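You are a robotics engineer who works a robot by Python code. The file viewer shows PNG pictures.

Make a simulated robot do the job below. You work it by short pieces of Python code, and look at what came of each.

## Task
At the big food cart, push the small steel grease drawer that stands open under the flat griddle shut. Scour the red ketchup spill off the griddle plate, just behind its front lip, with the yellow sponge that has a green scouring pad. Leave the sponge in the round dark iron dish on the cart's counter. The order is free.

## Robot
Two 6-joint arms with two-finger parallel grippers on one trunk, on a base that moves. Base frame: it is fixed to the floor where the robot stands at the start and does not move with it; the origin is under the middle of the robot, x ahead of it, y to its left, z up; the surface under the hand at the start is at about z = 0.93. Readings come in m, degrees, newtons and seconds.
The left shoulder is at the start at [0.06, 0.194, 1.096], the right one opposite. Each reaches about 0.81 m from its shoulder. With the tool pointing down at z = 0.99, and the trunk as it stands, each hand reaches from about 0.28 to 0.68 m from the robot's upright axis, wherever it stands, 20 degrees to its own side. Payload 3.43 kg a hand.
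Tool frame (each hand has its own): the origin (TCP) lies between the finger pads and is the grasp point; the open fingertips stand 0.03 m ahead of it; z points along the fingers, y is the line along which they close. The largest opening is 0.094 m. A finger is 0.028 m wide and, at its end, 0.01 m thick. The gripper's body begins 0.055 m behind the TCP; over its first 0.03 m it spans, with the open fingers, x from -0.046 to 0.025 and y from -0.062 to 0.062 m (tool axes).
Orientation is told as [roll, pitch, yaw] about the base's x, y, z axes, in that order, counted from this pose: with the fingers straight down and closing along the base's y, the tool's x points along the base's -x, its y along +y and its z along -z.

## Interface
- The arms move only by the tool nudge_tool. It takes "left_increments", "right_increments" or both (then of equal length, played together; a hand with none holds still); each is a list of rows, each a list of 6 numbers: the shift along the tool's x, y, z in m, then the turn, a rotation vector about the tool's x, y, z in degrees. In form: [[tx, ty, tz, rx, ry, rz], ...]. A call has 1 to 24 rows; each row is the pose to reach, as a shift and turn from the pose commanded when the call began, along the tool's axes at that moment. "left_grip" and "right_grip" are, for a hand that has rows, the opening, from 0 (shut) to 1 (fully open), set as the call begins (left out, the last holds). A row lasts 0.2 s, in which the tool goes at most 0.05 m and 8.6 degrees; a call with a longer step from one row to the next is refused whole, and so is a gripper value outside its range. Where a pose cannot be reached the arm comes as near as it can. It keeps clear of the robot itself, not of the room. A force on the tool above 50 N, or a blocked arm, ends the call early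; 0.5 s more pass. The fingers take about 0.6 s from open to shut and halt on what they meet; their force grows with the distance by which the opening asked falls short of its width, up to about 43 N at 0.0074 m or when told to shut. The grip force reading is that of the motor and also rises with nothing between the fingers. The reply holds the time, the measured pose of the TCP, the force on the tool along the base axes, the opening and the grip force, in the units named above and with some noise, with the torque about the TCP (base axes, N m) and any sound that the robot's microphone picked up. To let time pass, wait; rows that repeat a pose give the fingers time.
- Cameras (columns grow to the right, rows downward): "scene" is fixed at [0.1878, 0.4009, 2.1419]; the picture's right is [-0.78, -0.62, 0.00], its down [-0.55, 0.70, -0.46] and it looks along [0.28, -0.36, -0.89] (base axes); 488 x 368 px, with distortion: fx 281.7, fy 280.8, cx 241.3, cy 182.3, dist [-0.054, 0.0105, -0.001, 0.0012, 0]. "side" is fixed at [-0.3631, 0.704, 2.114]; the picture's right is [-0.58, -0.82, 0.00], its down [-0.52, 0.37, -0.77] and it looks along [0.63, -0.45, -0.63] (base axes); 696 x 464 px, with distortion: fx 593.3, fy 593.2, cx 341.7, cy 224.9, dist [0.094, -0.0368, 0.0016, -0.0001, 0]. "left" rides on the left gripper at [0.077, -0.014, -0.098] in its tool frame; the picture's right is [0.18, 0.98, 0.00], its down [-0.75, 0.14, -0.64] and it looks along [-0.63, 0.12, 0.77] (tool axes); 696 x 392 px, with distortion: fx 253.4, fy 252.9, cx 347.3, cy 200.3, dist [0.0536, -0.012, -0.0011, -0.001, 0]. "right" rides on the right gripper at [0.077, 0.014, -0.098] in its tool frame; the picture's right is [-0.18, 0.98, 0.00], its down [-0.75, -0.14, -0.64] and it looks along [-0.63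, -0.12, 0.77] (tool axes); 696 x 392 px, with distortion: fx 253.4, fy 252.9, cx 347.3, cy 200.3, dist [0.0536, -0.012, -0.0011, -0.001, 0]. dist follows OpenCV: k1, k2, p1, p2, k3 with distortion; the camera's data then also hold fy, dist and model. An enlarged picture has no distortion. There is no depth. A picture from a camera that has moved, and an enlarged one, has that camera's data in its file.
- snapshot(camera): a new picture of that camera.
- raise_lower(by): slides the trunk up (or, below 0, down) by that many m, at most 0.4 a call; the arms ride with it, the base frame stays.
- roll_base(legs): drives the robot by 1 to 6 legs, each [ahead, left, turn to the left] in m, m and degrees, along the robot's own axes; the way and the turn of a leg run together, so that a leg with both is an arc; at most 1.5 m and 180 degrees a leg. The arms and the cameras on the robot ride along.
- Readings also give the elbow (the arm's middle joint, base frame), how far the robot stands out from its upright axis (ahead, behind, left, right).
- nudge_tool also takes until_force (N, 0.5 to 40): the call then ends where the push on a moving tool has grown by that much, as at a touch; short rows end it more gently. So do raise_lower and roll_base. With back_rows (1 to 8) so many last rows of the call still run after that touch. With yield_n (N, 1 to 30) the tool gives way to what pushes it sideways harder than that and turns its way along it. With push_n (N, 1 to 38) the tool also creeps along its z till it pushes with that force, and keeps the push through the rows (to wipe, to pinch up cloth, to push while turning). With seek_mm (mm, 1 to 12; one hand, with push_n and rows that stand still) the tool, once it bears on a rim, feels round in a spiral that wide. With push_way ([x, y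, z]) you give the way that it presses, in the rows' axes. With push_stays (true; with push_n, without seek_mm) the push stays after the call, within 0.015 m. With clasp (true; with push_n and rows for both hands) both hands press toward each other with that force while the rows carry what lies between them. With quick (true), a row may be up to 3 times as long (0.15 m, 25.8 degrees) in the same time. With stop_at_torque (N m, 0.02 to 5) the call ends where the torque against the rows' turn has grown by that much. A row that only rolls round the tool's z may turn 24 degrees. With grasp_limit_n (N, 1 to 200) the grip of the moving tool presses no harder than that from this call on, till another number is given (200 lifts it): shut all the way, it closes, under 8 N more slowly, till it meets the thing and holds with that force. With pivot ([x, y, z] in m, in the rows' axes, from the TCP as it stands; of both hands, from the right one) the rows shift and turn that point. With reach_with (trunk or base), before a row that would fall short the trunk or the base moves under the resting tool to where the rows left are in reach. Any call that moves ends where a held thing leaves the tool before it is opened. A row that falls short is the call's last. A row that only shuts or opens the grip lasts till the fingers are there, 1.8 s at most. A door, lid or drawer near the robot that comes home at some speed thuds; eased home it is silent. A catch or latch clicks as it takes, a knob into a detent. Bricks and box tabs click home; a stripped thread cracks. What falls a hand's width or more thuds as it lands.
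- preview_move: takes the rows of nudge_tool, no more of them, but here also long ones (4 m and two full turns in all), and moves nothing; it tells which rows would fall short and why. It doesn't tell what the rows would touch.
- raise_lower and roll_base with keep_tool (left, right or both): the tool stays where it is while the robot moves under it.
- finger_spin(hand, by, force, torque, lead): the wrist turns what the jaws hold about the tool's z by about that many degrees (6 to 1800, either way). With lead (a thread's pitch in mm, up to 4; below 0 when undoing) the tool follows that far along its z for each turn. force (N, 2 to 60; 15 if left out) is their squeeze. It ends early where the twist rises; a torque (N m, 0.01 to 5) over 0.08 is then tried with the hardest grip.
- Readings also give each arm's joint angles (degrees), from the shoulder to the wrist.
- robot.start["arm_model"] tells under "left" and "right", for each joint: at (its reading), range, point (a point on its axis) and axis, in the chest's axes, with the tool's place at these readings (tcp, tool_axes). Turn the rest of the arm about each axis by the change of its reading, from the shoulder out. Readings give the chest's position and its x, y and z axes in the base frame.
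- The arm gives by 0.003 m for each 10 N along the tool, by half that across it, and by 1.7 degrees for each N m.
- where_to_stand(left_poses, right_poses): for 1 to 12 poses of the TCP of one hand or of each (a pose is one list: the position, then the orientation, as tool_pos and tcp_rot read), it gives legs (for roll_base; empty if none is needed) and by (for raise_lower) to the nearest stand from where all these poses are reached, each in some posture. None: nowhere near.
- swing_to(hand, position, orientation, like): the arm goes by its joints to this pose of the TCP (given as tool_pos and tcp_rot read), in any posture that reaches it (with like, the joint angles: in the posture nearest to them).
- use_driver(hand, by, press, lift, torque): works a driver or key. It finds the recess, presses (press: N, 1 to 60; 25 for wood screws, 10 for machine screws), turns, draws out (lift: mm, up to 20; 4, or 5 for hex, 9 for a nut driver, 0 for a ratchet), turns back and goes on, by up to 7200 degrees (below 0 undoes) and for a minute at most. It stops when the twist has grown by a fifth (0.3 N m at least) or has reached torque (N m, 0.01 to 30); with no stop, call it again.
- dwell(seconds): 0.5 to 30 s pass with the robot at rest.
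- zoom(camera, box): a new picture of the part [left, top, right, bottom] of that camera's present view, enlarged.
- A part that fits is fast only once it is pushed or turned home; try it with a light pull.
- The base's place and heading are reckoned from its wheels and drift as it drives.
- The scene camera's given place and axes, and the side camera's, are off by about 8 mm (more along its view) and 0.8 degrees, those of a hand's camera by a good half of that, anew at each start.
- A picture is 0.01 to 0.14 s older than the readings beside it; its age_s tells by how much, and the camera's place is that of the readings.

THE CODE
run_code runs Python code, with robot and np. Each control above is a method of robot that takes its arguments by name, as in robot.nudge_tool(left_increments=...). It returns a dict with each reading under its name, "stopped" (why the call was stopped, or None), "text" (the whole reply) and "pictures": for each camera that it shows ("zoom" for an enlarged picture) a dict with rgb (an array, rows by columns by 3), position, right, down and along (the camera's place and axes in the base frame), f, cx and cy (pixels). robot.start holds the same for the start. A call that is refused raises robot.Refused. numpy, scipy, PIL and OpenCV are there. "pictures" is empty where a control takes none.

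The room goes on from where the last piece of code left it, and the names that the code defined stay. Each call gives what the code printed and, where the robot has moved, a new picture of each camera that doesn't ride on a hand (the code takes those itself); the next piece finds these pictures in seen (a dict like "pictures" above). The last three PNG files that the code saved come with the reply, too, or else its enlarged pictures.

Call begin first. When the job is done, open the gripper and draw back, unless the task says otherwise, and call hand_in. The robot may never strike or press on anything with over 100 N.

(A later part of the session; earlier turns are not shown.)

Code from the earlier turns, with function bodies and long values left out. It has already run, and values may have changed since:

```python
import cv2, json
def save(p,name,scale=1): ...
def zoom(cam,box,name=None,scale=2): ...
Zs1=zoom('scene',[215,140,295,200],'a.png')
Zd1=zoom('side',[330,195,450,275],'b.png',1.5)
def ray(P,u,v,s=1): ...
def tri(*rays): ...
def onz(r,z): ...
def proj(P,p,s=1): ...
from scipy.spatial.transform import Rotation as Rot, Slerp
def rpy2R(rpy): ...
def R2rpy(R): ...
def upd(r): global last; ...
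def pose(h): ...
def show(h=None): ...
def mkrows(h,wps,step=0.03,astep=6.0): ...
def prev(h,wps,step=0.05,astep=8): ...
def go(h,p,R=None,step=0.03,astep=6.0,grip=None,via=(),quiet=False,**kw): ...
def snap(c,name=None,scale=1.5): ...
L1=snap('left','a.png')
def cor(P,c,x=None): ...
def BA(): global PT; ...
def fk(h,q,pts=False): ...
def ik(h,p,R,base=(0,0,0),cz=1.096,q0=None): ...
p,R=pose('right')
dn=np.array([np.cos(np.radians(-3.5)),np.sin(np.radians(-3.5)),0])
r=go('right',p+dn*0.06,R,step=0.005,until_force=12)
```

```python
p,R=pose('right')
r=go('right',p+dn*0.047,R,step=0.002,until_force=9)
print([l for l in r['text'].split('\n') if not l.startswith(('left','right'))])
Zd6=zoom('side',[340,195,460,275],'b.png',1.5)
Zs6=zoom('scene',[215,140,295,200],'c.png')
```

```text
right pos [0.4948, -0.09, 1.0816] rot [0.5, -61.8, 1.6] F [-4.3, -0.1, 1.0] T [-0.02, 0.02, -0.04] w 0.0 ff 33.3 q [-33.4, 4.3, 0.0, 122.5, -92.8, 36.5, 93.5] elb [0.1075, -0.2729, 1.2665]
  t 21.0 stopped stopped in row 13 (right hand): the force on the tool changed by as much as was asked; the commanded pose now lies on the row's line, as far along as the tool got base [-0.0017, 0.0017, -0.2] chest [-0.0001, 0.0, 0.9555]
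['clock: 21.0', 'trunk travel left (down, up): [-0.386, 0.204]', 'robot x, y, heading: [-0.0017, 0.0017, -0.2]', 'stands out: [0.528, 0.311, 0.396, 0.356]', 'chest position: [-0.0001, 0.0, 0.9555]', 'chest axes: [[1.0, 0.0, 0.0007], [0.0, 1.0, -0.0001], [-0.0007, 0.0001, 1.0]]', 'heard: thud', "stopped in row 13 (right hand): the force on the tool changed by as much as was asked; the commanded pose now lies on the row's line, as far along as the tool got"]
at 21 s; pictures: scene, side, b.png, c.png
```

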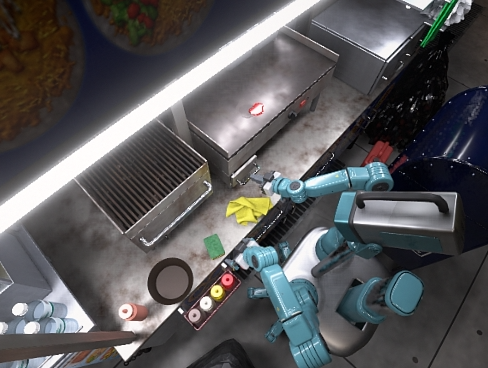

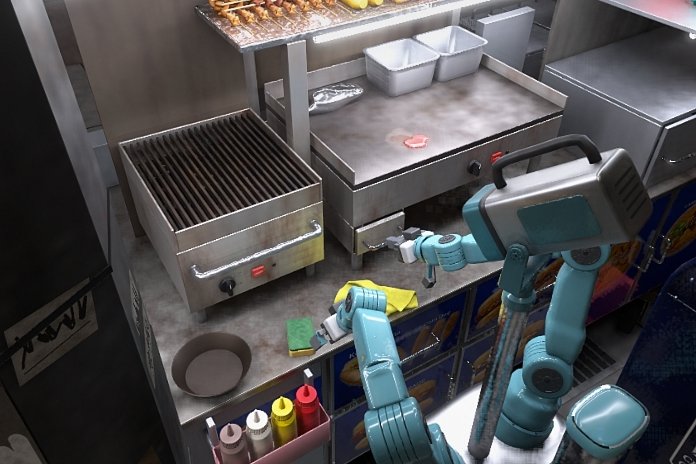

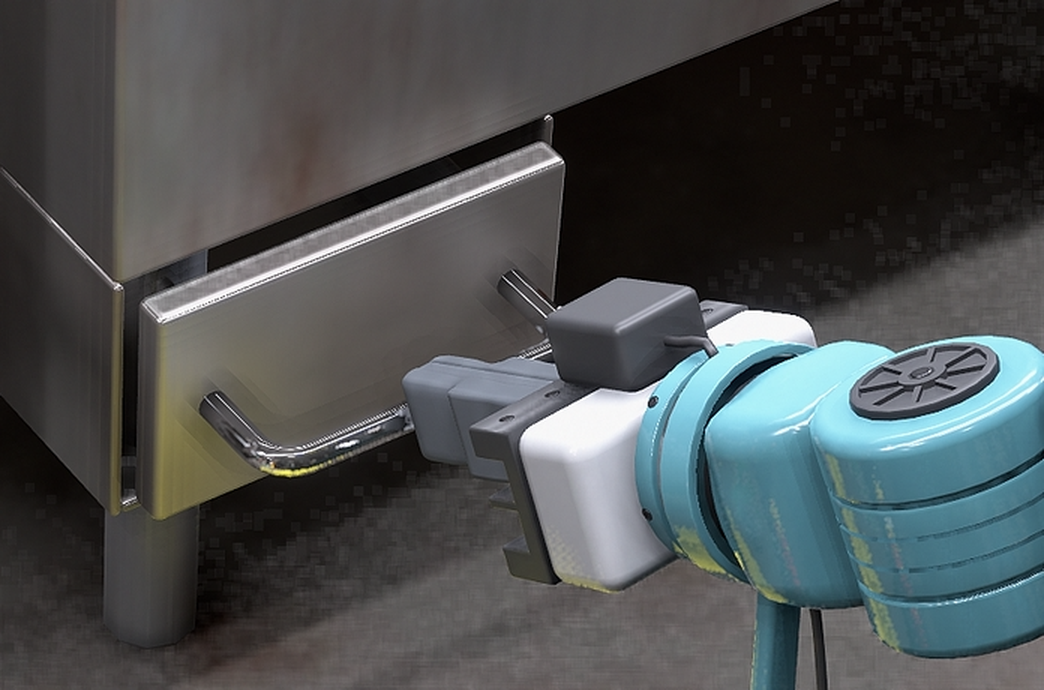

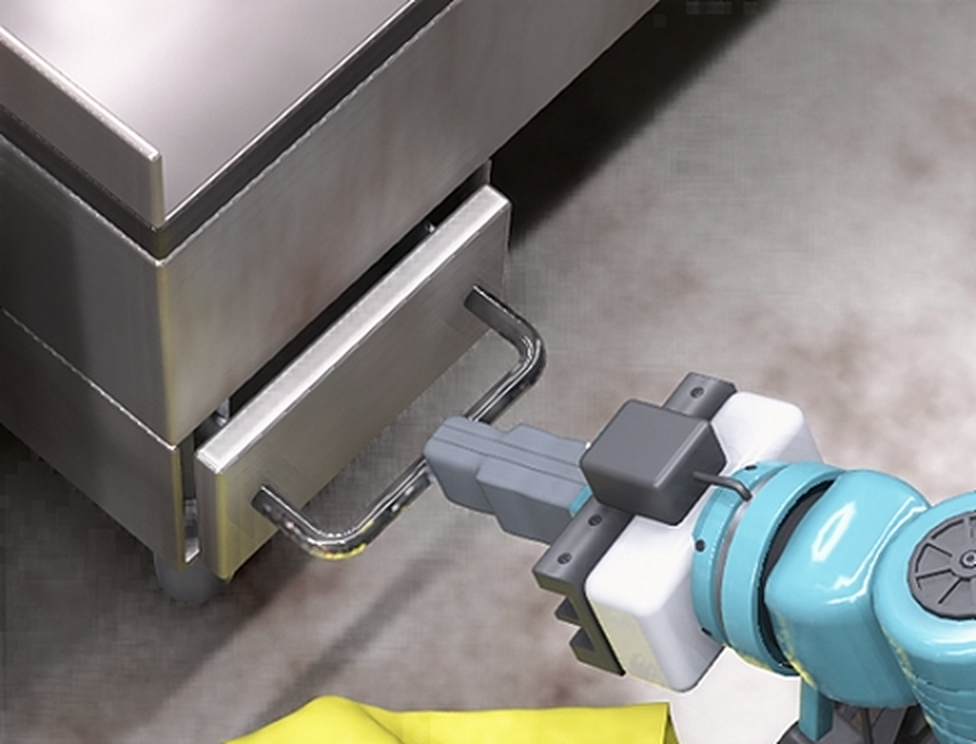

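```python
print('drTL now',tri(ray(cor(Zs6,'scene'),217,472,2),ray(cor(Zd6,'side'),160,322,1.5)),'back edge',tri(ray(cor(Zs6,'scene'),196,456,2),ray(cor(Zd6,'side'),141,302,1.5)))
print('before',tri(ray(cor(Zs1,'scene'),347,580,2),ray(cor(Zd1,'side'),355,435,1.5)),'housing',tri(ray(cor(Zs6,'scene'),176,447,2),ray(cor(Zd6,'side'),120,287,1.5)))
p,R=pose('right')
r=go('right',p+dn*0.012,R,step=0.0007,until_force=14)
print([l for l in r['text'].split('\n') if not l.startswith(('left','right'))])
r=upd(robot.dwell(seconds=0.5)); show('right')
Zd7=zoom('side',[340,195,460,275],'b.png',1.5)
Zs7=zoom('scene',[215,140,295,200],'c.png')
```

```text
drTL now (array([ 0.568 , -0.0157,  1.1041]), [0.0001, 0.0001]) back edge (array([ 0.5768, -0.015 ,  1.1063]), [0.0, 0.0])
before (array([ 0.5072, -0.0111,  1.1051]), [0.0, 0.0]) housing (array([ 0.5833, -0.012 ,  1.1093]), [0.0001, 0.0001])
right pos [0.4949, -0.09, 1.0818] rot [0.4, -61.4, 1.8] F [-5.3, 0.7, 3.9] T [0.0, 0.0, -0.04] w 0.0 ff 33.4 q [-33.3, 4.3, 0.0, 122.2, -92.0, 36.3, 92.6] elb [0.1075, -0.2729, 1.2665]
  t 23.9 stopped stopped in row 12 (right hand): the force on the tool changed by as much as was asked; the commanded pose now lies on the row's line, as far along as the tool got base [-0.0017, 0.0017, -0.2] chest [-0.0002, 0.0, 0.9554]
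['clock: 23.9', 'trunk travel left (down, up): [-0.386, 0.204]', 'robot x, y, heading: [-0.0017, 0.0017, -0.2]', 'stands out: [0.528, 0.311, 0.396, 0.356]', 'chest position: [-0.0002, 0.0, 0.9554]', 'chest axes: [[1.0, 0.0, 0.0008], [0.0, 1.0, -0.0001], [-0.0008, 0.0001, 1.0]]', "stopped in row 12 (right hand): the force on the tool changed by as much as was asked; the commanded pose now lies on the row's line, as far along as the tool got"]
right pos [0.4948, -0.0899, 1.0816] rot [-0.4, -61.7, 2.3] F [-5.7, -0.1, 2.2] T [-0.01, 0.04, -0.03] w 0.0 ff 33.6 q [-33.5, 4.5, 0.0, 122.4, -92.8, 36.8, 93.1] elb [0.1091, -0.2727, 1.2651]
  t 24.5 stopped None base [-0.0017, 0.0017, -0.2] chest [-0.0001, -0.0002, 0.9554]
at 24 s; pictures: scene, side, b.png, c.png
```

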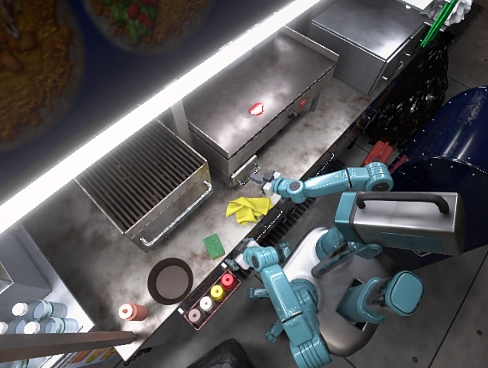

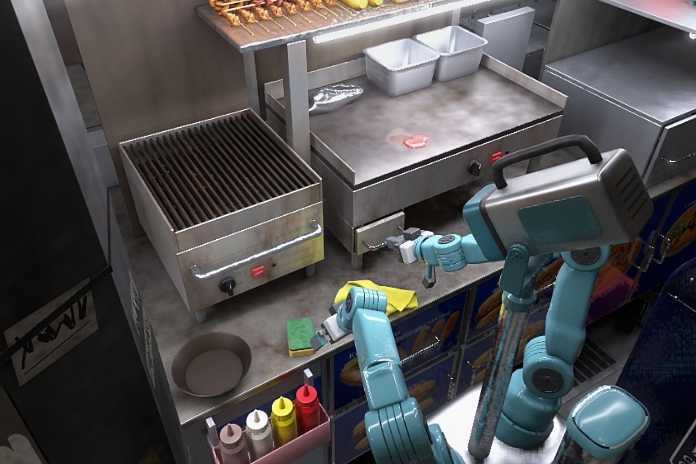

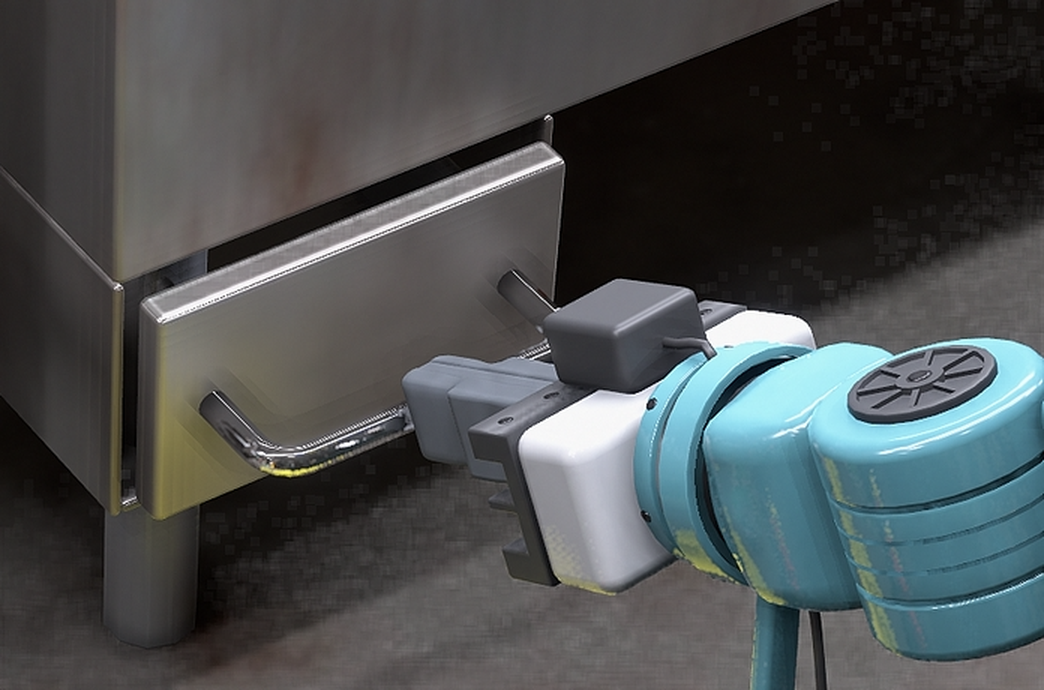

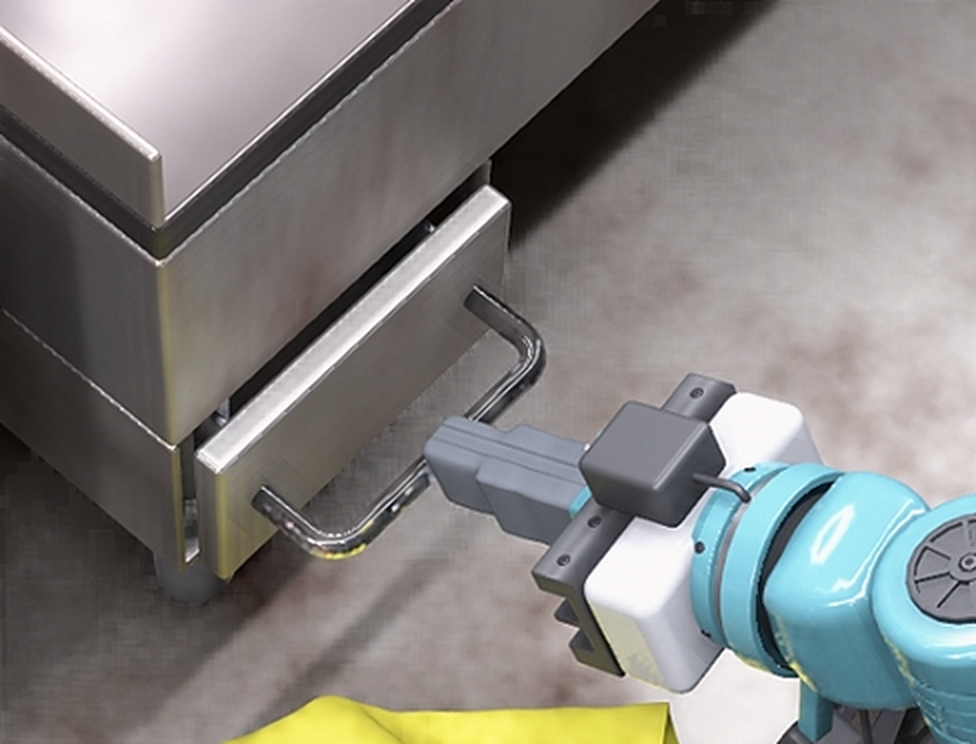

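```python
p,R=pose('right')
r=upd(robot.nudge_tool(right_increments=[[0,0,0,0,0,0]]*8,push_n=22,push_way=[float(x) for x in R.T@dn])); show('right')
print([l for l in r['text'].split('\n') if not l.startswith(('left','right'))])
p,R=pose('right')
r=go('right',p-dn*0.06+[0,0,0.005],R,step=0.01)
Zd7=zoom('side',[340,195,460,275],'b.png',1.5)
Zs7=zoom('scene',[215,140,295,200],'c.png')
R5=snap('right','a.png')
```

```text
right pos [0.4951, -0.09, 1.0818] rot [0.2, -61.3, 1.9] F [-21.8, -0.5, -0.2] T [0.01, 0.34, -0.08] w 0.0 ff 33.8 q [-33.2, 4.7, 0.0, 121.8, -91.8, 36.3, 92.2] elb [0.1108, -0.2702, 1.2637]
  t 26.2 stopped None base [-0.0017, 0.0017, -0.2] chest [-0.0015, -0.0007, 0.956]
['clock: 26.2', 'trunk travel left (down, up): [-0.386, 0.204]', 'robot x, y, heading: [-0.0017, 0.0017, -0.2]', 'stands out: [0.528, 0.311, 0.396, 0.356]', 'chest position: [-0.0015, -0.0007, 0.956]', 'chest axes: [[1.0, 0.0, 0.0026], [0.0, 1.0, 0.0001], [-0.0026, -0.0001, 1.0]]']
right pos [0.4438, -0.0864, 1.0861] rot [0.1, -62.0, 2.0] F [-0.9, 0.8, 0.7] T [0.0, 0.0, 0.0] w 0.0 ff 33.4 q [-40.3, -2.5, 0.0, 129.9, -89.7, 42.1, 94.4] elb [0.0771, -0.2919, 1.2635]
  t 28.1 stopped None base [-0.0017, 0.0017, -0.2] chest [-0.0, 0.0006, 0.9569]
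at 28 s; pictures: scene, side, b.png, c.png, a.png
```

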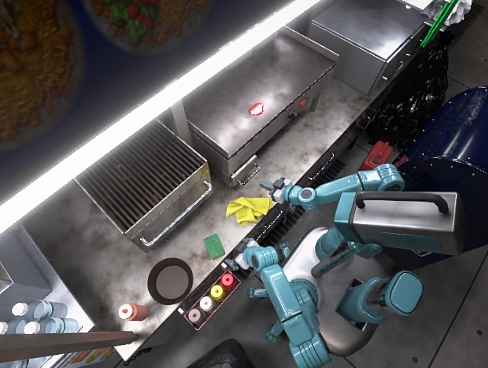

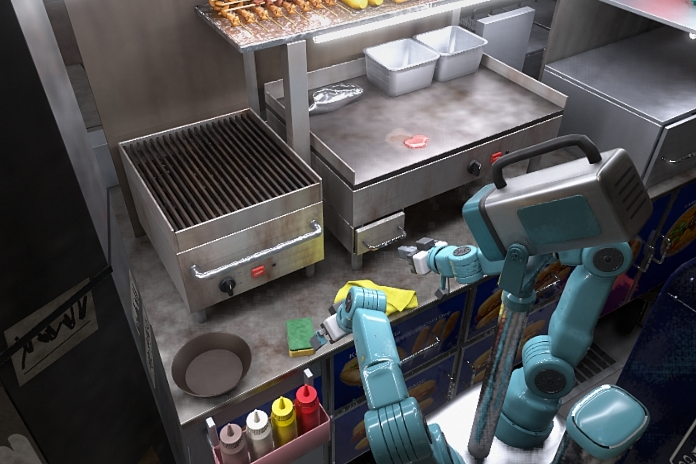

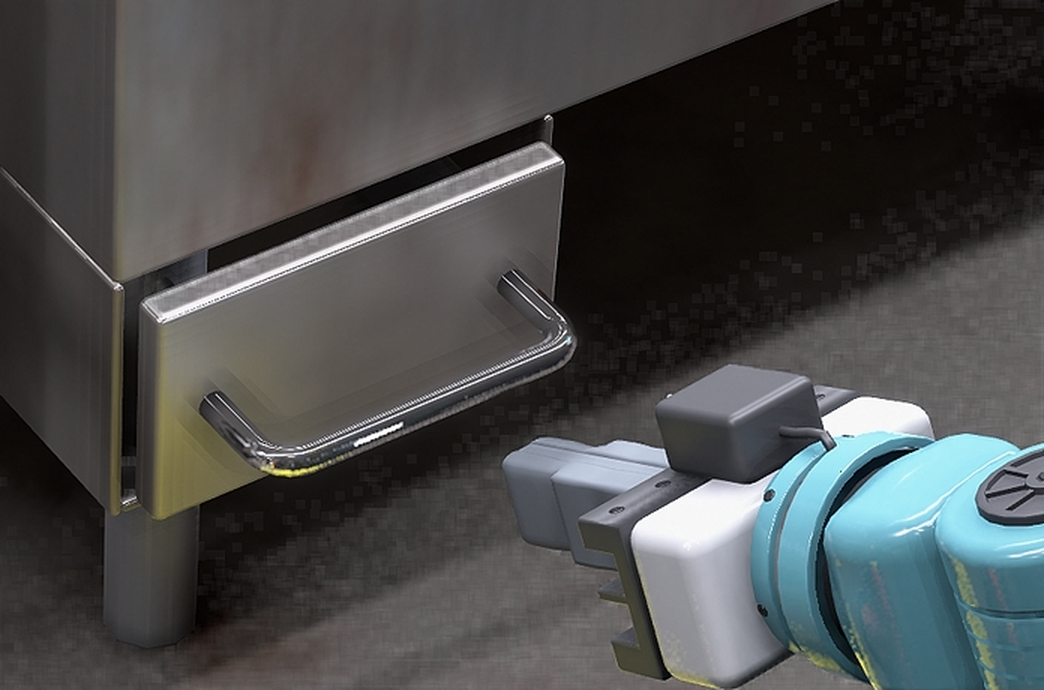

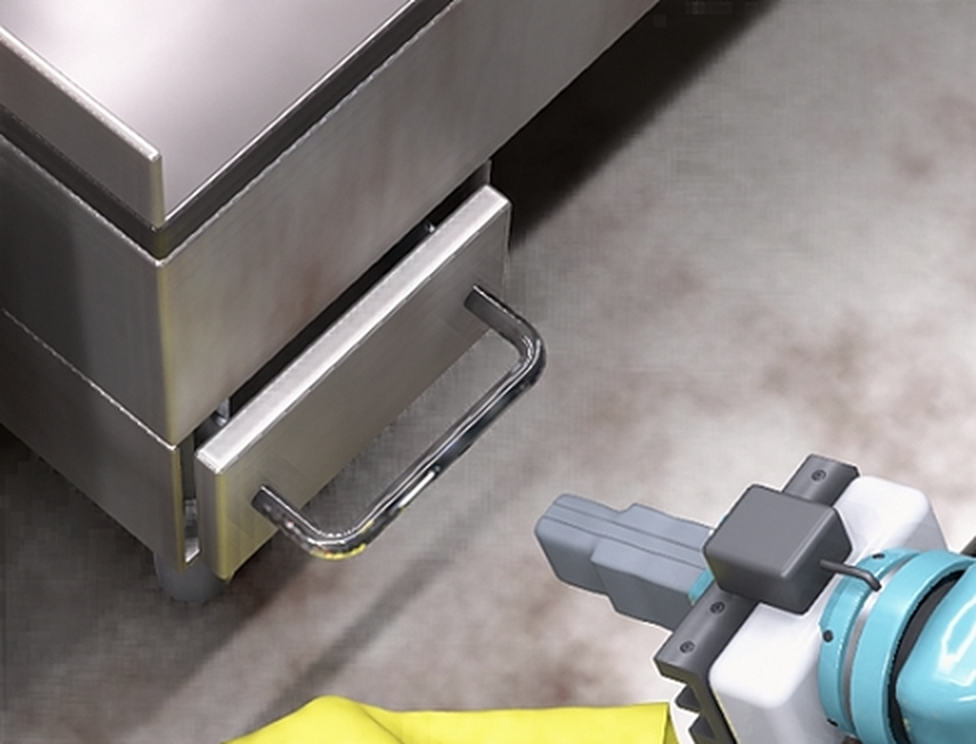

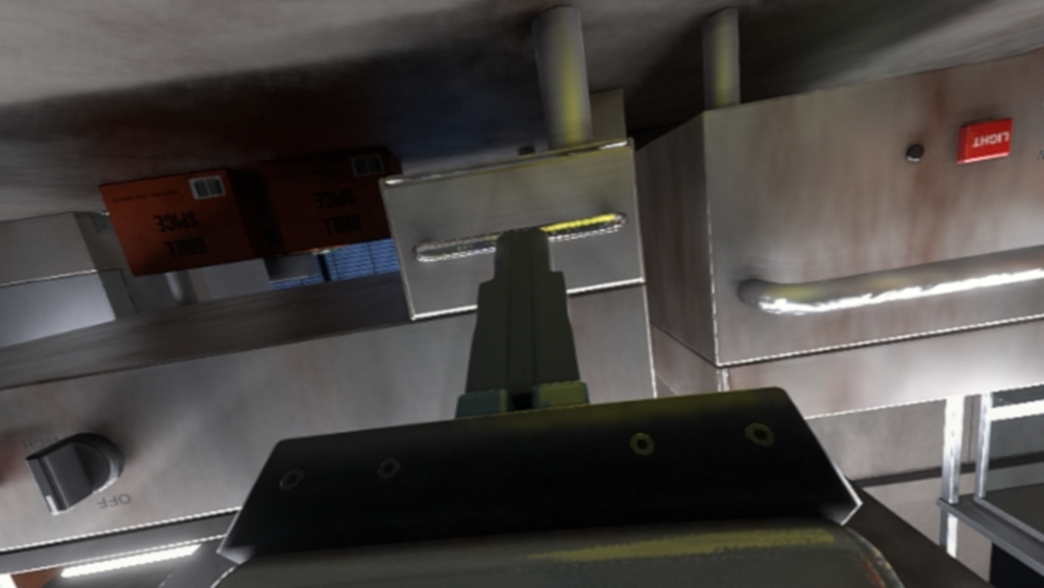

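```python
r=upd(robot.raise_lower(by=0.14))
r=go('right',[0.40,-0.12,1.23],[0,-30,0],grip=1.0)
r=prev('left',[([0.30,0.33,1.2],[0,-10,20]),([0.20,0.42,1.18],[0,0,40])])
if 'every row' in r['text']:
    r=go('left',[0.20,0.42,1.18],[0,0,40],via=[([0.30,0.33,1.2],[0,-10,20])])
r=prev('right',[([0.44,0.1,1.15],[0,-30,-15]),([0.47,0.228,1.08],[0,-30,-26]),([0.47,0.228,0.96],[0,-30,-26])])
Zs8=zoom('scene',[200,180,460,368],'a.png')
Zd8=zoom('side',[260,295,350,365],'b.png',1.5)
Zs9=zoom('scene',[185,222,245,268],'c.png')
```

```text
right pos [0.3996, -0.1186, 1.2307] rot [0.0, -29.9, 0.3] F [-0.5, -0.4, 0.8] T [0.03, -0.01, 0.05] w 0.0938 ff 0.1 q [-36.6, -3.1, 0.0, 110.7, -36.8, 62.7, 45.4] elb [0.0741, -0.2939, 1.3994]
  t 32.0 stopped None base [-0.0017, 0.0017, -0.2] chest [-0.0001, 0.0006, 1.0967]
every row is in reach
left pos [0.2012, 0.4215, 1.1801] rot [0.0, 0.0, 39.9] F [0.3, -0.1, -0.4] T [0.02, 0.01, -0.01] w 0.0939 ff 0.1 q [39.0, -24.5, 0.0, 112.7, -15.8, 79.3, 2.1] elb [-0.0196, 0.2399, 1.4051]
  t 34.5 stopped None base [-0.0017, 0.0017, -0.2] chest [0.0001, 0.0008, 1.0967]
right hand would fall short: row 5, 6, 7, 8, 9, 10, 11 (row 5: the arm would meet the robot's body; short by 0.017 m and 1.0 degrees; no clear posture reaches the last pose from here; it does with the base 0.0 m ahead and 0.2 to the left; with reach_with the robot looks for a place from which the rows are in reach)
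at 35 s; pictures: scene, side, a.png, b.png, c.png
```

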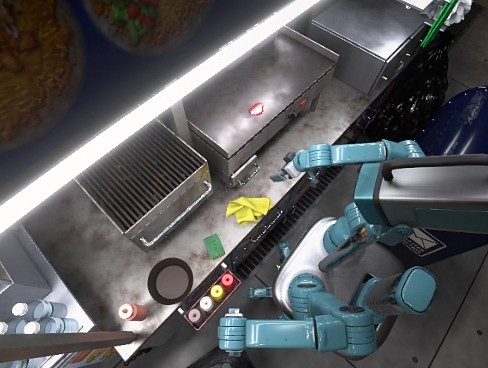

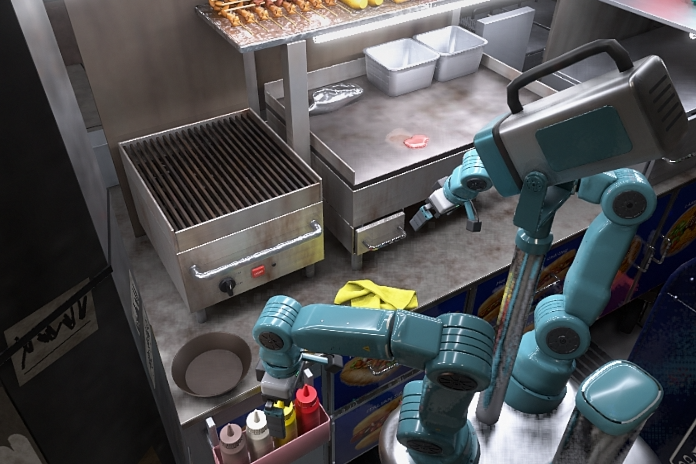

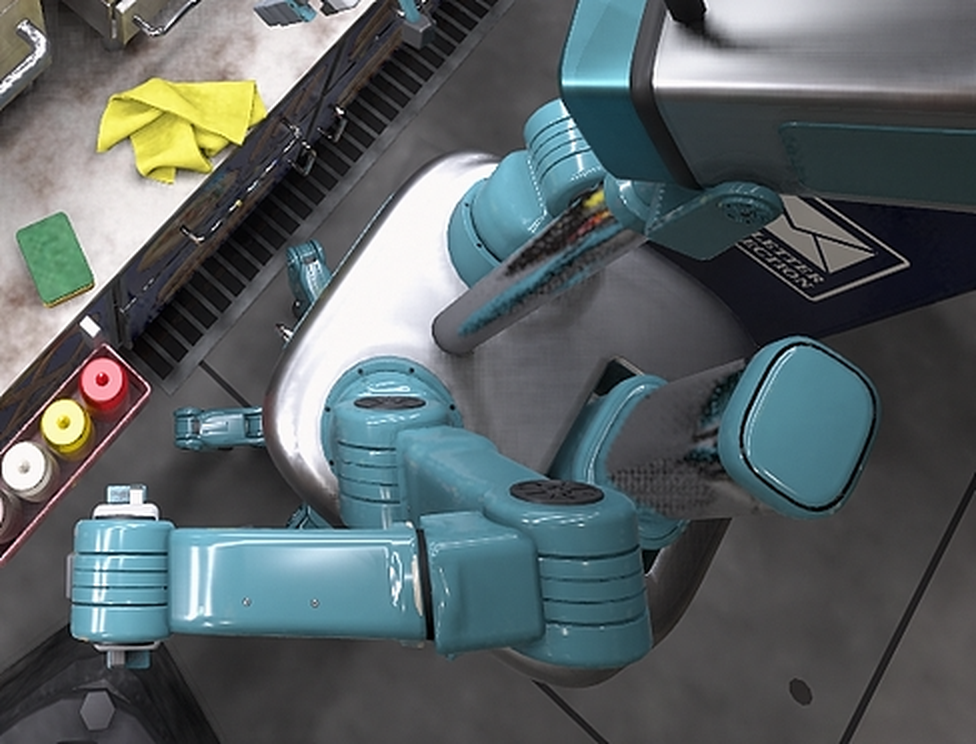

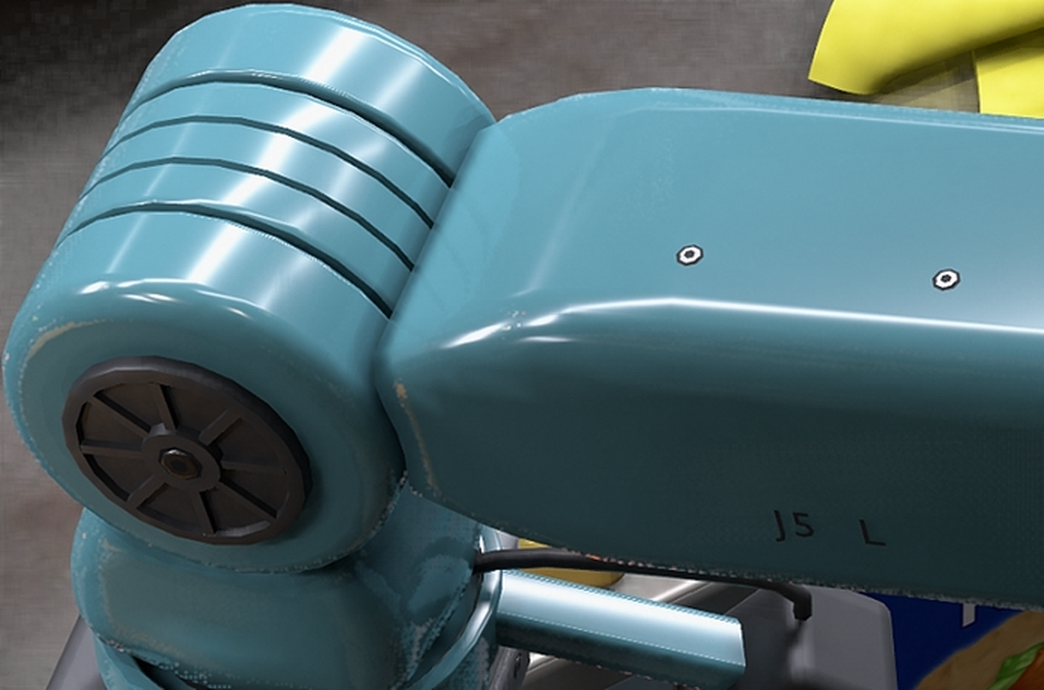

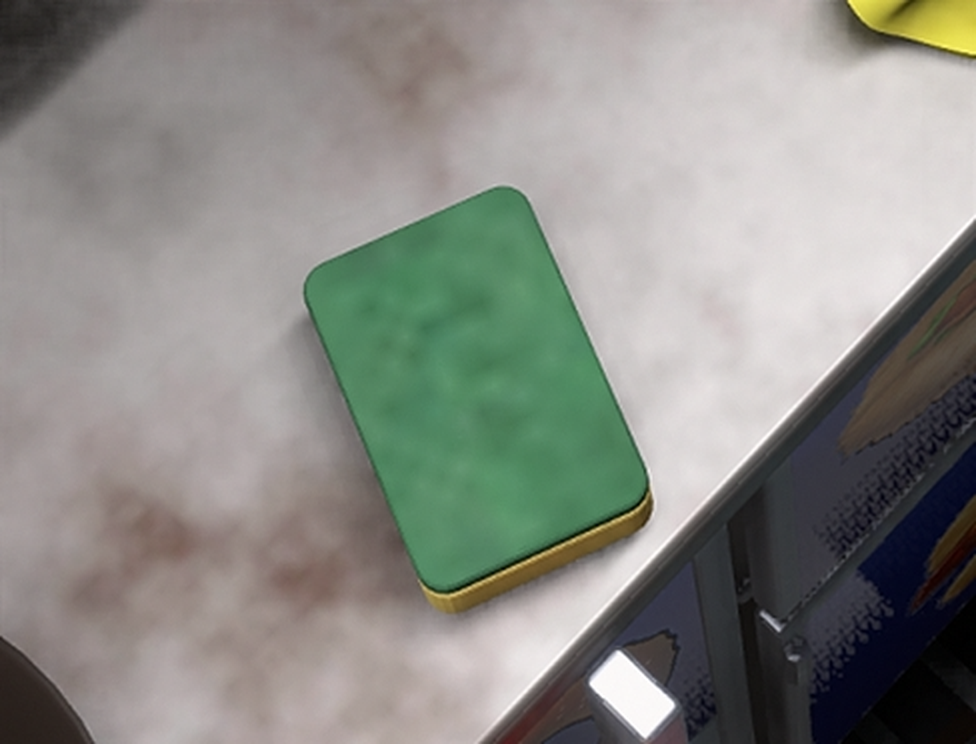

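```python
def gmask(P):
    hsv=cv2.cvtColor(P['rgb'].astype(np.uint8),cv2.COLOR_RGB2HSV)
    m=((hsv[...,0]>50)&(hsv[...,0]<82)&(hsv[...,1]>60)&(hsv[...,2]>50)).astype(np.uint8)
    cs,_=cv2.findContours(m,cv2.RETR_EXTERNAL,cv2.CHAIN_APPROX_NONE)
    return max(cs,key=cv2.contourArea)[:,0,:]
def rect(P,c,z):
    Q=cor(P,c); pts=np.array([onz(ray(Q,u,v),z)[:2] for u,v in gmask(P)],np.float32)
    (cx,cy),(w,h),a=cv2.minAreaRect(pts*1000)
    if w<h: w,h,a=h,w,a-90
    return np.round([cx,cy,w,h,(a+90)%180-90],1)
for z in(0.954,0.958,0.962): print(z,rect(Zs9,'scene',z),rect(L1,'left',z))
# tool orientation helper: z axis and y axis
def RR(z,y):
    z=np.array(z,float);z/=np.linalg.norm(z);y=np.array(y,float);y-=z*(y@z);y/=np.linalg.norm(y)
    return np.array([np.cross(y,z),y,z]).T
# handover: sponge x_s ahead, green normal toward +y (left hand), y_s vertical
for rotz in(0,10,-10):
  Q=Rot.from_euler('z',rotz,degrees=True).as_matrix()
  for c in([0.42,0.0,1.15],[0.45,0.0,1.2]):
    RL=Q@Rot.from_euler('x',-90,degrees=True).as_matrix()@rpy2R([0,-20,0])
    RRt=Q@Rot.from_euler('x',90,degrees=True).as_matrix()@rpy2R([0,-35,0])
    print(rotz,c,RL[:,2].round(2),ik('left',np.array(c)+[0.03,0.02,0],RL),RRt[:,2].round(2),ik('right',np.array(c)+[-0.015,-0.02,0],RRt))
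for pit in(-30,-35,-40):
    print(pit,[ik('right',[x,y,1.285],[0,pit,-4],cz=1.158) for x,y in((0.60,-0.32),(0.68,-0.19),(0.70,-0.3))])
```

```text
0.954 [474.4 226.8  95.3  65.1 -26. ] [477.2 227.7  96.5  65.6 -26.3]
0.958 [473.5 227.4  94.9  64.8 -26. ] [474.7 227.4  95.2  64.7 -26.2]
0.962 [472.5 227.9  94.7  64.6 -26. ] [472.3 227.1  94.1  63.9 -26.2]
0 [0.42, 0.0, 1.15] [ 0.34 -0.94 -0.  ] (array([ -0.3,  21.5,   0. , 128.7,  99. ,  63.2, -65.8]), 0.0) [ 0.57  0.82 -0.  ] (array([ -5.8,  12.8,   0. , 147. , 124.8,  60.7, -84.4]), 0.0051)
0 [0.45, 0.0, 1.2] [ 0.34 -0.94 -0.  ] (array([ -3.1,  18.9,   0. , 119.3,  94.9,  60.1, -52.5]), 0.0) [ 0.57  0.82 -0.  ] (array([ -9.2,   7.5,   0. , 139.1, 122.3,  52.1, -72.8]), 0.0)
10 [0.42, 0.0, 1.15] [ 0.5  -0.87 -0.  ] (array([ -3.1,  18.6,   0. , 135.9, 114.8,  59.9, -76.2]), 0.0) [ 0.42  0.91 -0.  ] (array([ -1.7,  14.7,   0. , 142. , 109. ,  62.4, -75.6]), 0.0)
10 [0.45, 0.0, 1.2] [ 0.5  -0.87 -0.  ] (array([ -5.9,  15.2,   0. , 126.6, 109.8,  53.7, -62.8]), 0.0) [ 0.42  0.91 -0.  ] (array([ -5. ,  10.6,   0. , 132.8, 104.6,  57. , -61.4]), 0.0)
-10 [0.42, 0.0, 1.15] [ 0.17 -0.98 -0.  ] (array([  1.2,  25.2,   0. , 120.7,  86.2,  68.5, -57.1]), 0.0) [ 0.71  0.71 -0.  ] (array([-10.6,  11.9,   0. , 147. , 137.5,  56.8, -88.8]), 0.0256)
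-10 [0.45, 0.0, 1.2] [ 0.17 -0.98 -0.  ] (array([ -1.5,  23.3,   0. , 111. ,  83.6,  67.8, -44.6]), 0.0) [ 0.71  0.71 -0.  ] (array([-15.4,   5.7,   0. , 144.1, -36.1, -50.2,  93.3]), 0.0)
-30 [(array([  0.9,  23.2,   0. ,  64.2, -21.3,  62.2,   2.5]), 0.0), (array([-12.6,  49.7,   0. ,  26.1, -26.1,  78.1,  10.6]), 0.0), (array([ -1.3,  53. ,   0. ,  13.3, -20.2,  79.6,  -3.1]), 0.0149)]
-35 [(array([  1.2,  19.7,   0. ,  71.5, -22.4,  53.5,   4. ]), 0.0), (array([-12.7,  41.4,   0. ,  44.1, -28.9,  64.7,  15.8]), 0.0), (array([ -1. ,  53. ,   0. ,  13.3, -19.7,  77. ,  -3.4]), 0.0025)]
-40 [(array([  1.7,  16.7,   0. ,  78.1, -23.8,  45.1,   5.7]), 0.0), (array([-12.7,  36.6,   0. ,  54.9, -32.5,  54.7,  20.3]), 0.0), (array([ -0.8,  41.5,   0. ,  38.2, -21.2,  59.9,   1.3]), 0.0)]
at 35 s; pictures: none, as the robot has not moved
```

```python
RS=Rot.from_euler('z',-26.1,degrees=True).as_matrix(); cS=np.array([0.474,0.2274,0.944])
RLs=rpy2R([0,-15,0])           # left tool in sponge frame (green = +z)
tipL=np.array([0.035,0,-0.003]); pLs=tipL-0.03*RLs[:,2]
pL=cS+RS@pLs; RL=RS@RLs
print(pL,R2rpy(RL))
r=go('right',[0.38,-0.25,1.23],[0,-30,0])
r=prev('left',[([0.36,0.28,1.15],[0,-10,0]),(pL+[0,0,0.06],RL),(pL,RL)])
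if 'every row' in r['text']:
    r=go('left',pL+[0,0,0.05],RL,via=[([0.36,0.28,1.15],[0,-10,0])],step=0.025,astep=5)
    r=upd(robot.dwell(seconds=0.5)); show('left')
    L3=snap('left','a.png')
    print(rect(L3,'left',0.959))
    Zs10=zoom('scene',[175,205,265,275],'b.png')
    Zd10=zoom('side',[240,260,375,365],'c.png',1.5)
```

```text
[0.49845817 0.21541807 0.96997777] [ 1.59027734e-15 -1.50000000e+01 -2.61000000e+01]
right pos [0.3804, -0.2525, 1.2286] rot [0.0, -29.9, -0.3] F [0.9, 0.6, -0.1] T [0.01, -0.01, 0.0] w 0.0938 ff 0.1 q [-13.6, -17.1, 0.0, 114.9, -28.4, 58.6, 18.2] elb [0.0005, -0.3185, 1.3897]
  t 35.9 stopped None base [-0.0017, 0.0017, -0.2] chest [-0.0001, -0.0003, 1.097]
every row is in reach
left pos [0.4977, 0.2147, 1.019] rot [-0.1, -15.1, -26.0] F [-0.7, 0.0, 0.1] T [-0.04, -0.02, 0.02] w 0.0939 ff 0.1 q [0.2, 22.2, 0.0, 107.5, -21.0, 38.3, -13.4] elb [0.2122, 0.2926, 1.3592]
  t 40.0 stopped None base [-0.0017, 0.0017, -0.2] chest [-0.0002, -0.0007, 1.097]
left pos [0.4982, 0.2162, 1.0193] rot [0.0, -15.2, -26.0] F [0.3, -0.4, -0.2] T [-0.02, -0.03, 0.01] w 0.0939 ff 0.1 q [0.1, 22.1, 0.0, 107.5, -21.0, 38.4, -13.3] elb [0.2132, 0.2912, 1.3634]
  t 40.5 stopped None base [-0.0017, 0.0017, -0.2] chest [-0.0002, -0.0006, 1.097]
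[479.6 223.2  85.8  65.4 -25.6]
at 40 s; pictures: scene, side, a.png, b.png, c.png
```

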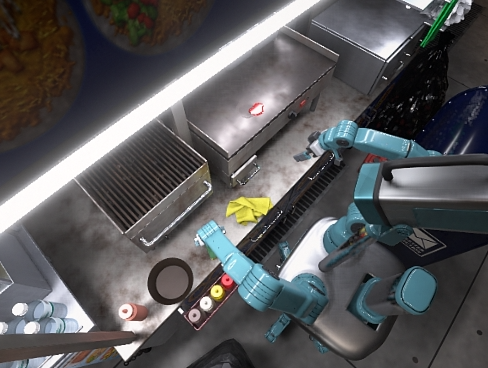

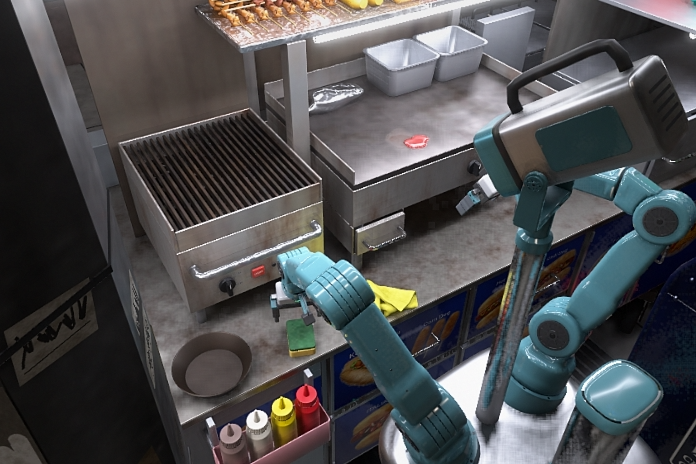

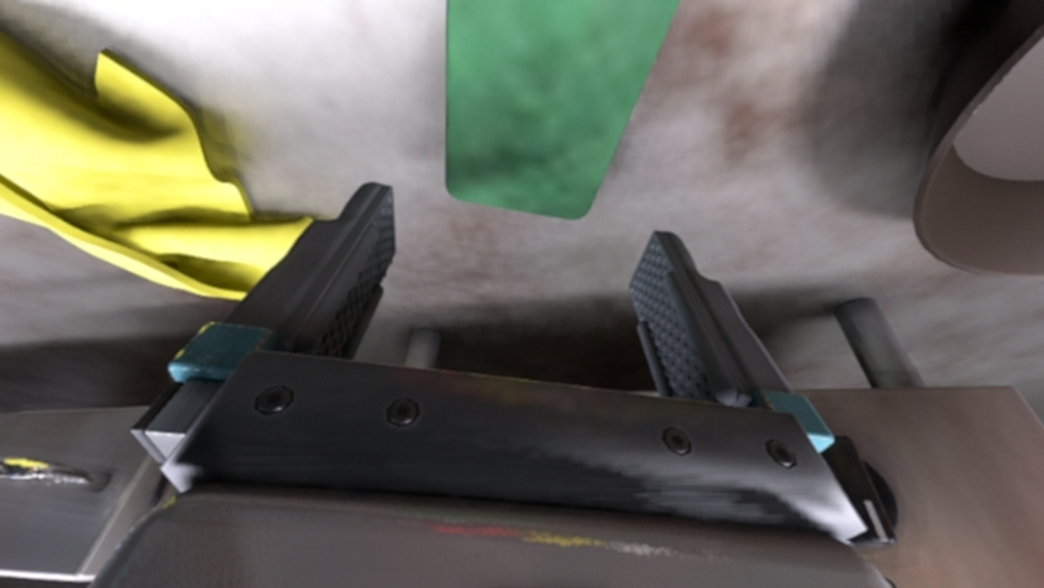

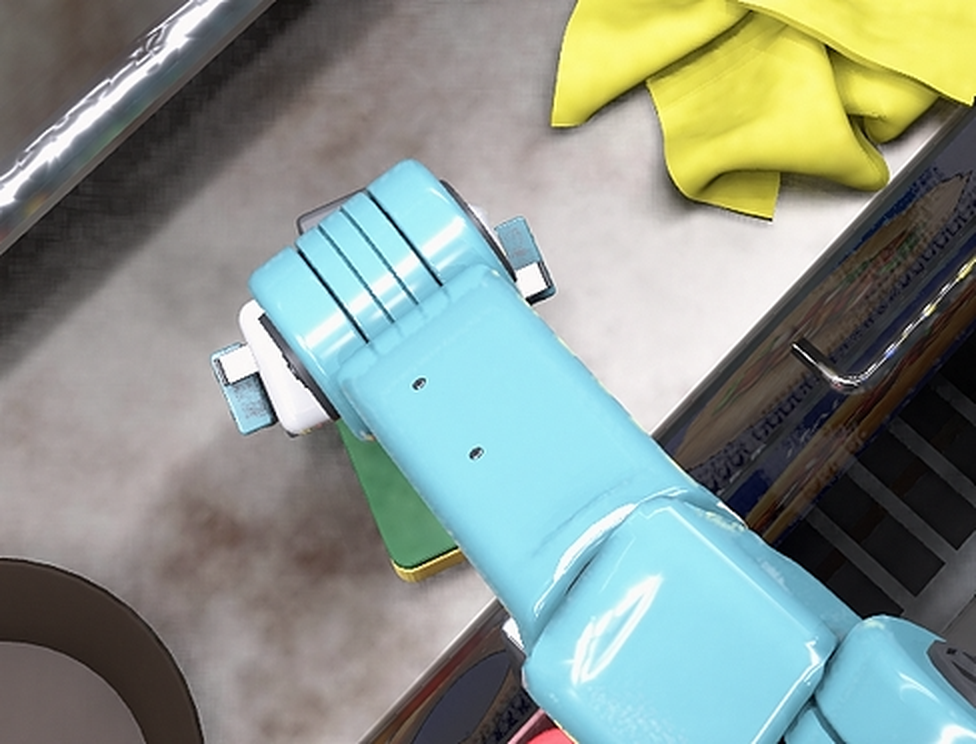

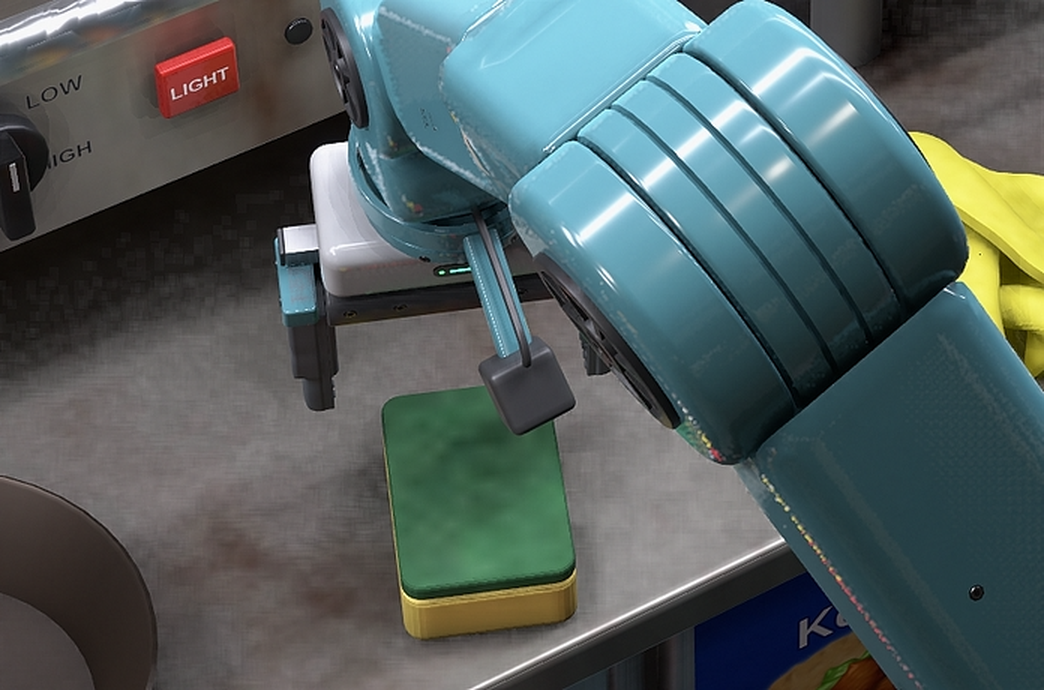

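```python
cS=np.array([0.4748,0.2265,0.944]); pL=cS+RS@pLs
r=go('left',pL,RL,step=0.005,until_force=5)
if not r['stopped']:
    r=upd(robot.nudge_tool(left_increments=[[0]*6]*3,left_grip=0.0,grasp_limit_n=15))
    r=upd(robot.dwell(seconds=0.7)); show('left')
L4=snap('left','a.png')
Zd10=zoom('side',[260,285,350,365],'c.png',1.5)
```

```text
left pos [0.5008, 0.2141, 0.9715] rot [0.0, -15.1, -26.0] F [0.0, 0.2, -0.1] T [0.02, -0.01, -0.01] w 0.0939 ff 0.1 q [2.5, 27.3, 0.0, 110.2, -24.9, 30.4, -10.6] elb [0.2363, 0.2935, 1.3455]
  t 42.9 stopped None base [-0.0017, 0.0017, -0.2] chest [-0.0003, -0.0006, 1.097]
left pos [0.5003, 0.2153, 0.972] rot [-0.1, -15.0, -25.7] F [0.2, -0.1, 1.6] T [-0.02, 0.0, 0.02] w 0.0306 ff 11.1 q [2.3, 27.4, 0.0, 110.1, -24.9, 30.6, -10.3] elb [0.2371, 0.2914, 1.346]
  t 49.5 stopped None base [-0.0017, 0.0017, -0.2] chest [-0.0005, -0.0006, 1.097]
at 49 s; pictures: scene, side, a.png, c.png
```

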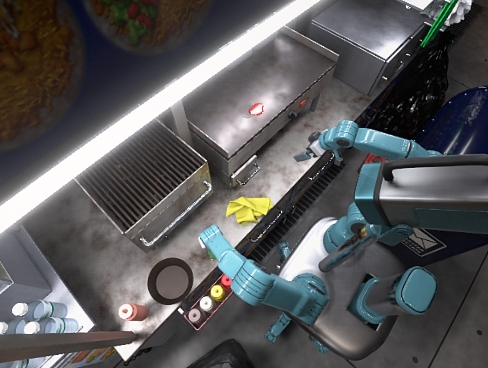

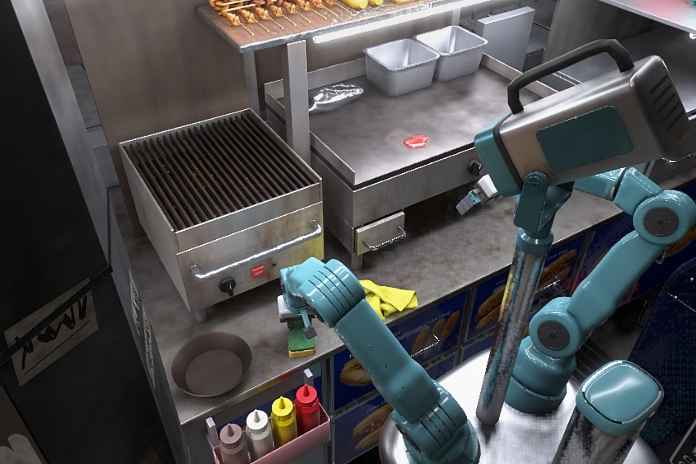

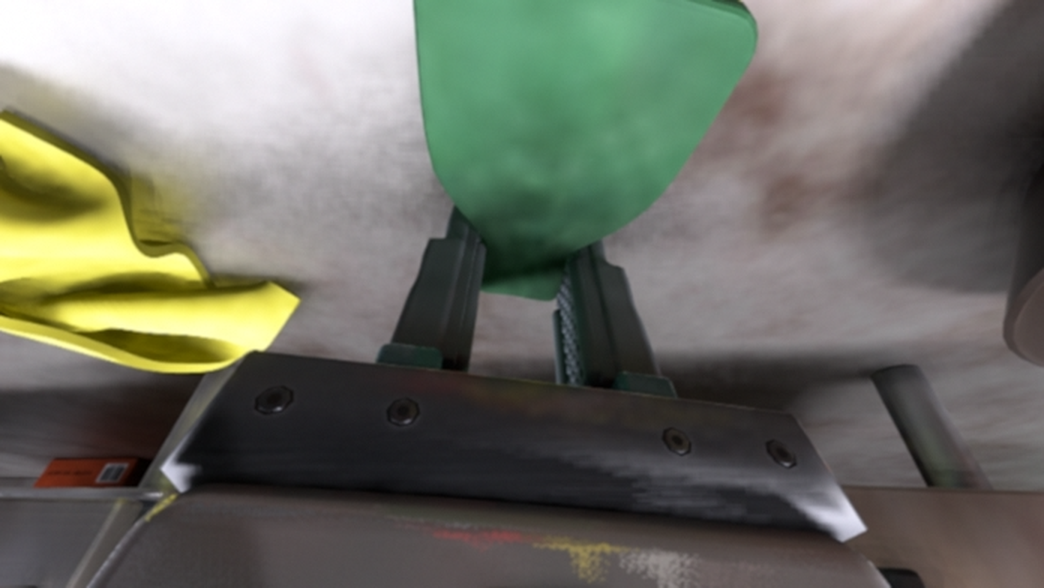

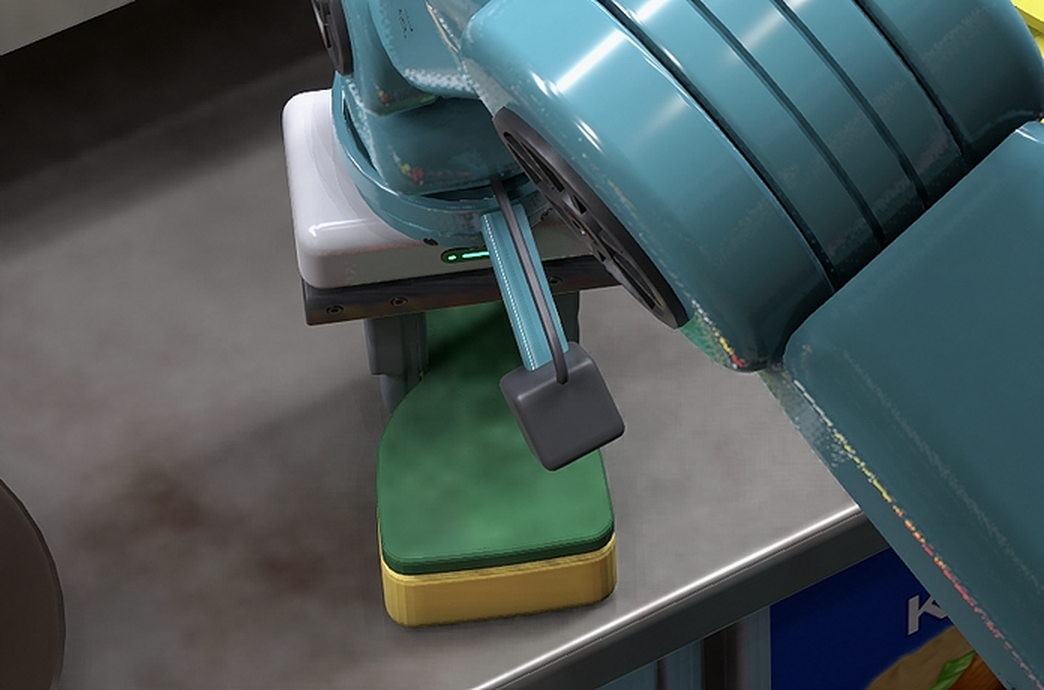

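```python
r=upd(robot.nudge_tool(left_increments=[[0]*6]*3,left_grip=0.044/0.094)); show('left')
p,R=pose('left')
r=go('left',p+[0,0,0.03],R,step=0.006)
r=upd(robot.dwell(seconds=0.7)); show('left')
L4=snap('left','a.png')
Zd10=zoom('side',[260,280,350,360],'c.png',1.5)
```

```text
left pos [0.5, 0.2145, 0.971] rot [-0.1, -15.0, -25.7] F [-0.2, 0.0, 0.3] T [0.0, -0.01, -0.02] w 0.0447 ff 5.2 q [2.4, 27.4, 0.0, 110.2, -25.0, 30.5, -10.3] elb [0.239, 0.2958, 1.3456]
  t 50.2 stopped None base [-0.0017, 0.0017, -0.2] chest [-0.0004, -0.0005, 1.097]
left pos [0.5014, 0.2143, 1.0012] rot [-0.1, -15.0, -25.7] F [0.6, -0.1, 0.0] T [0.02, 0.01, 0.04] w 0.0447 ff 4.8 q [0.9, 24.3, 0.0, 108.4, -22.3, 35.4, -12.1] elb [0.2249, 0.2926, 1.3541]
  t 51.7 stopped None base [-0.0017, 0.0017, -0.2] chest [-0.0005, -0.0004, 1.097]
left pos [0.5012, 0.2144, 1.0009] rot [-0.1, -15.0, -25.7] F [-0.3, -0.2, -0.7] T [0.0, 0.01, 0.0] w 0.0447 ff 5.2 q [0.9, 24.3, 0.0, 108.4, -22.4, 35.4, -12.1] elb [0.2249, 0.2926, 1.3541]
  t 52.4 stopped None base [-0.0017, 0.0017, -0.2] chest [-0.0003, -0.0005, 1.097]
at 52 s; pictures: scene, side, a.png, c.png
```

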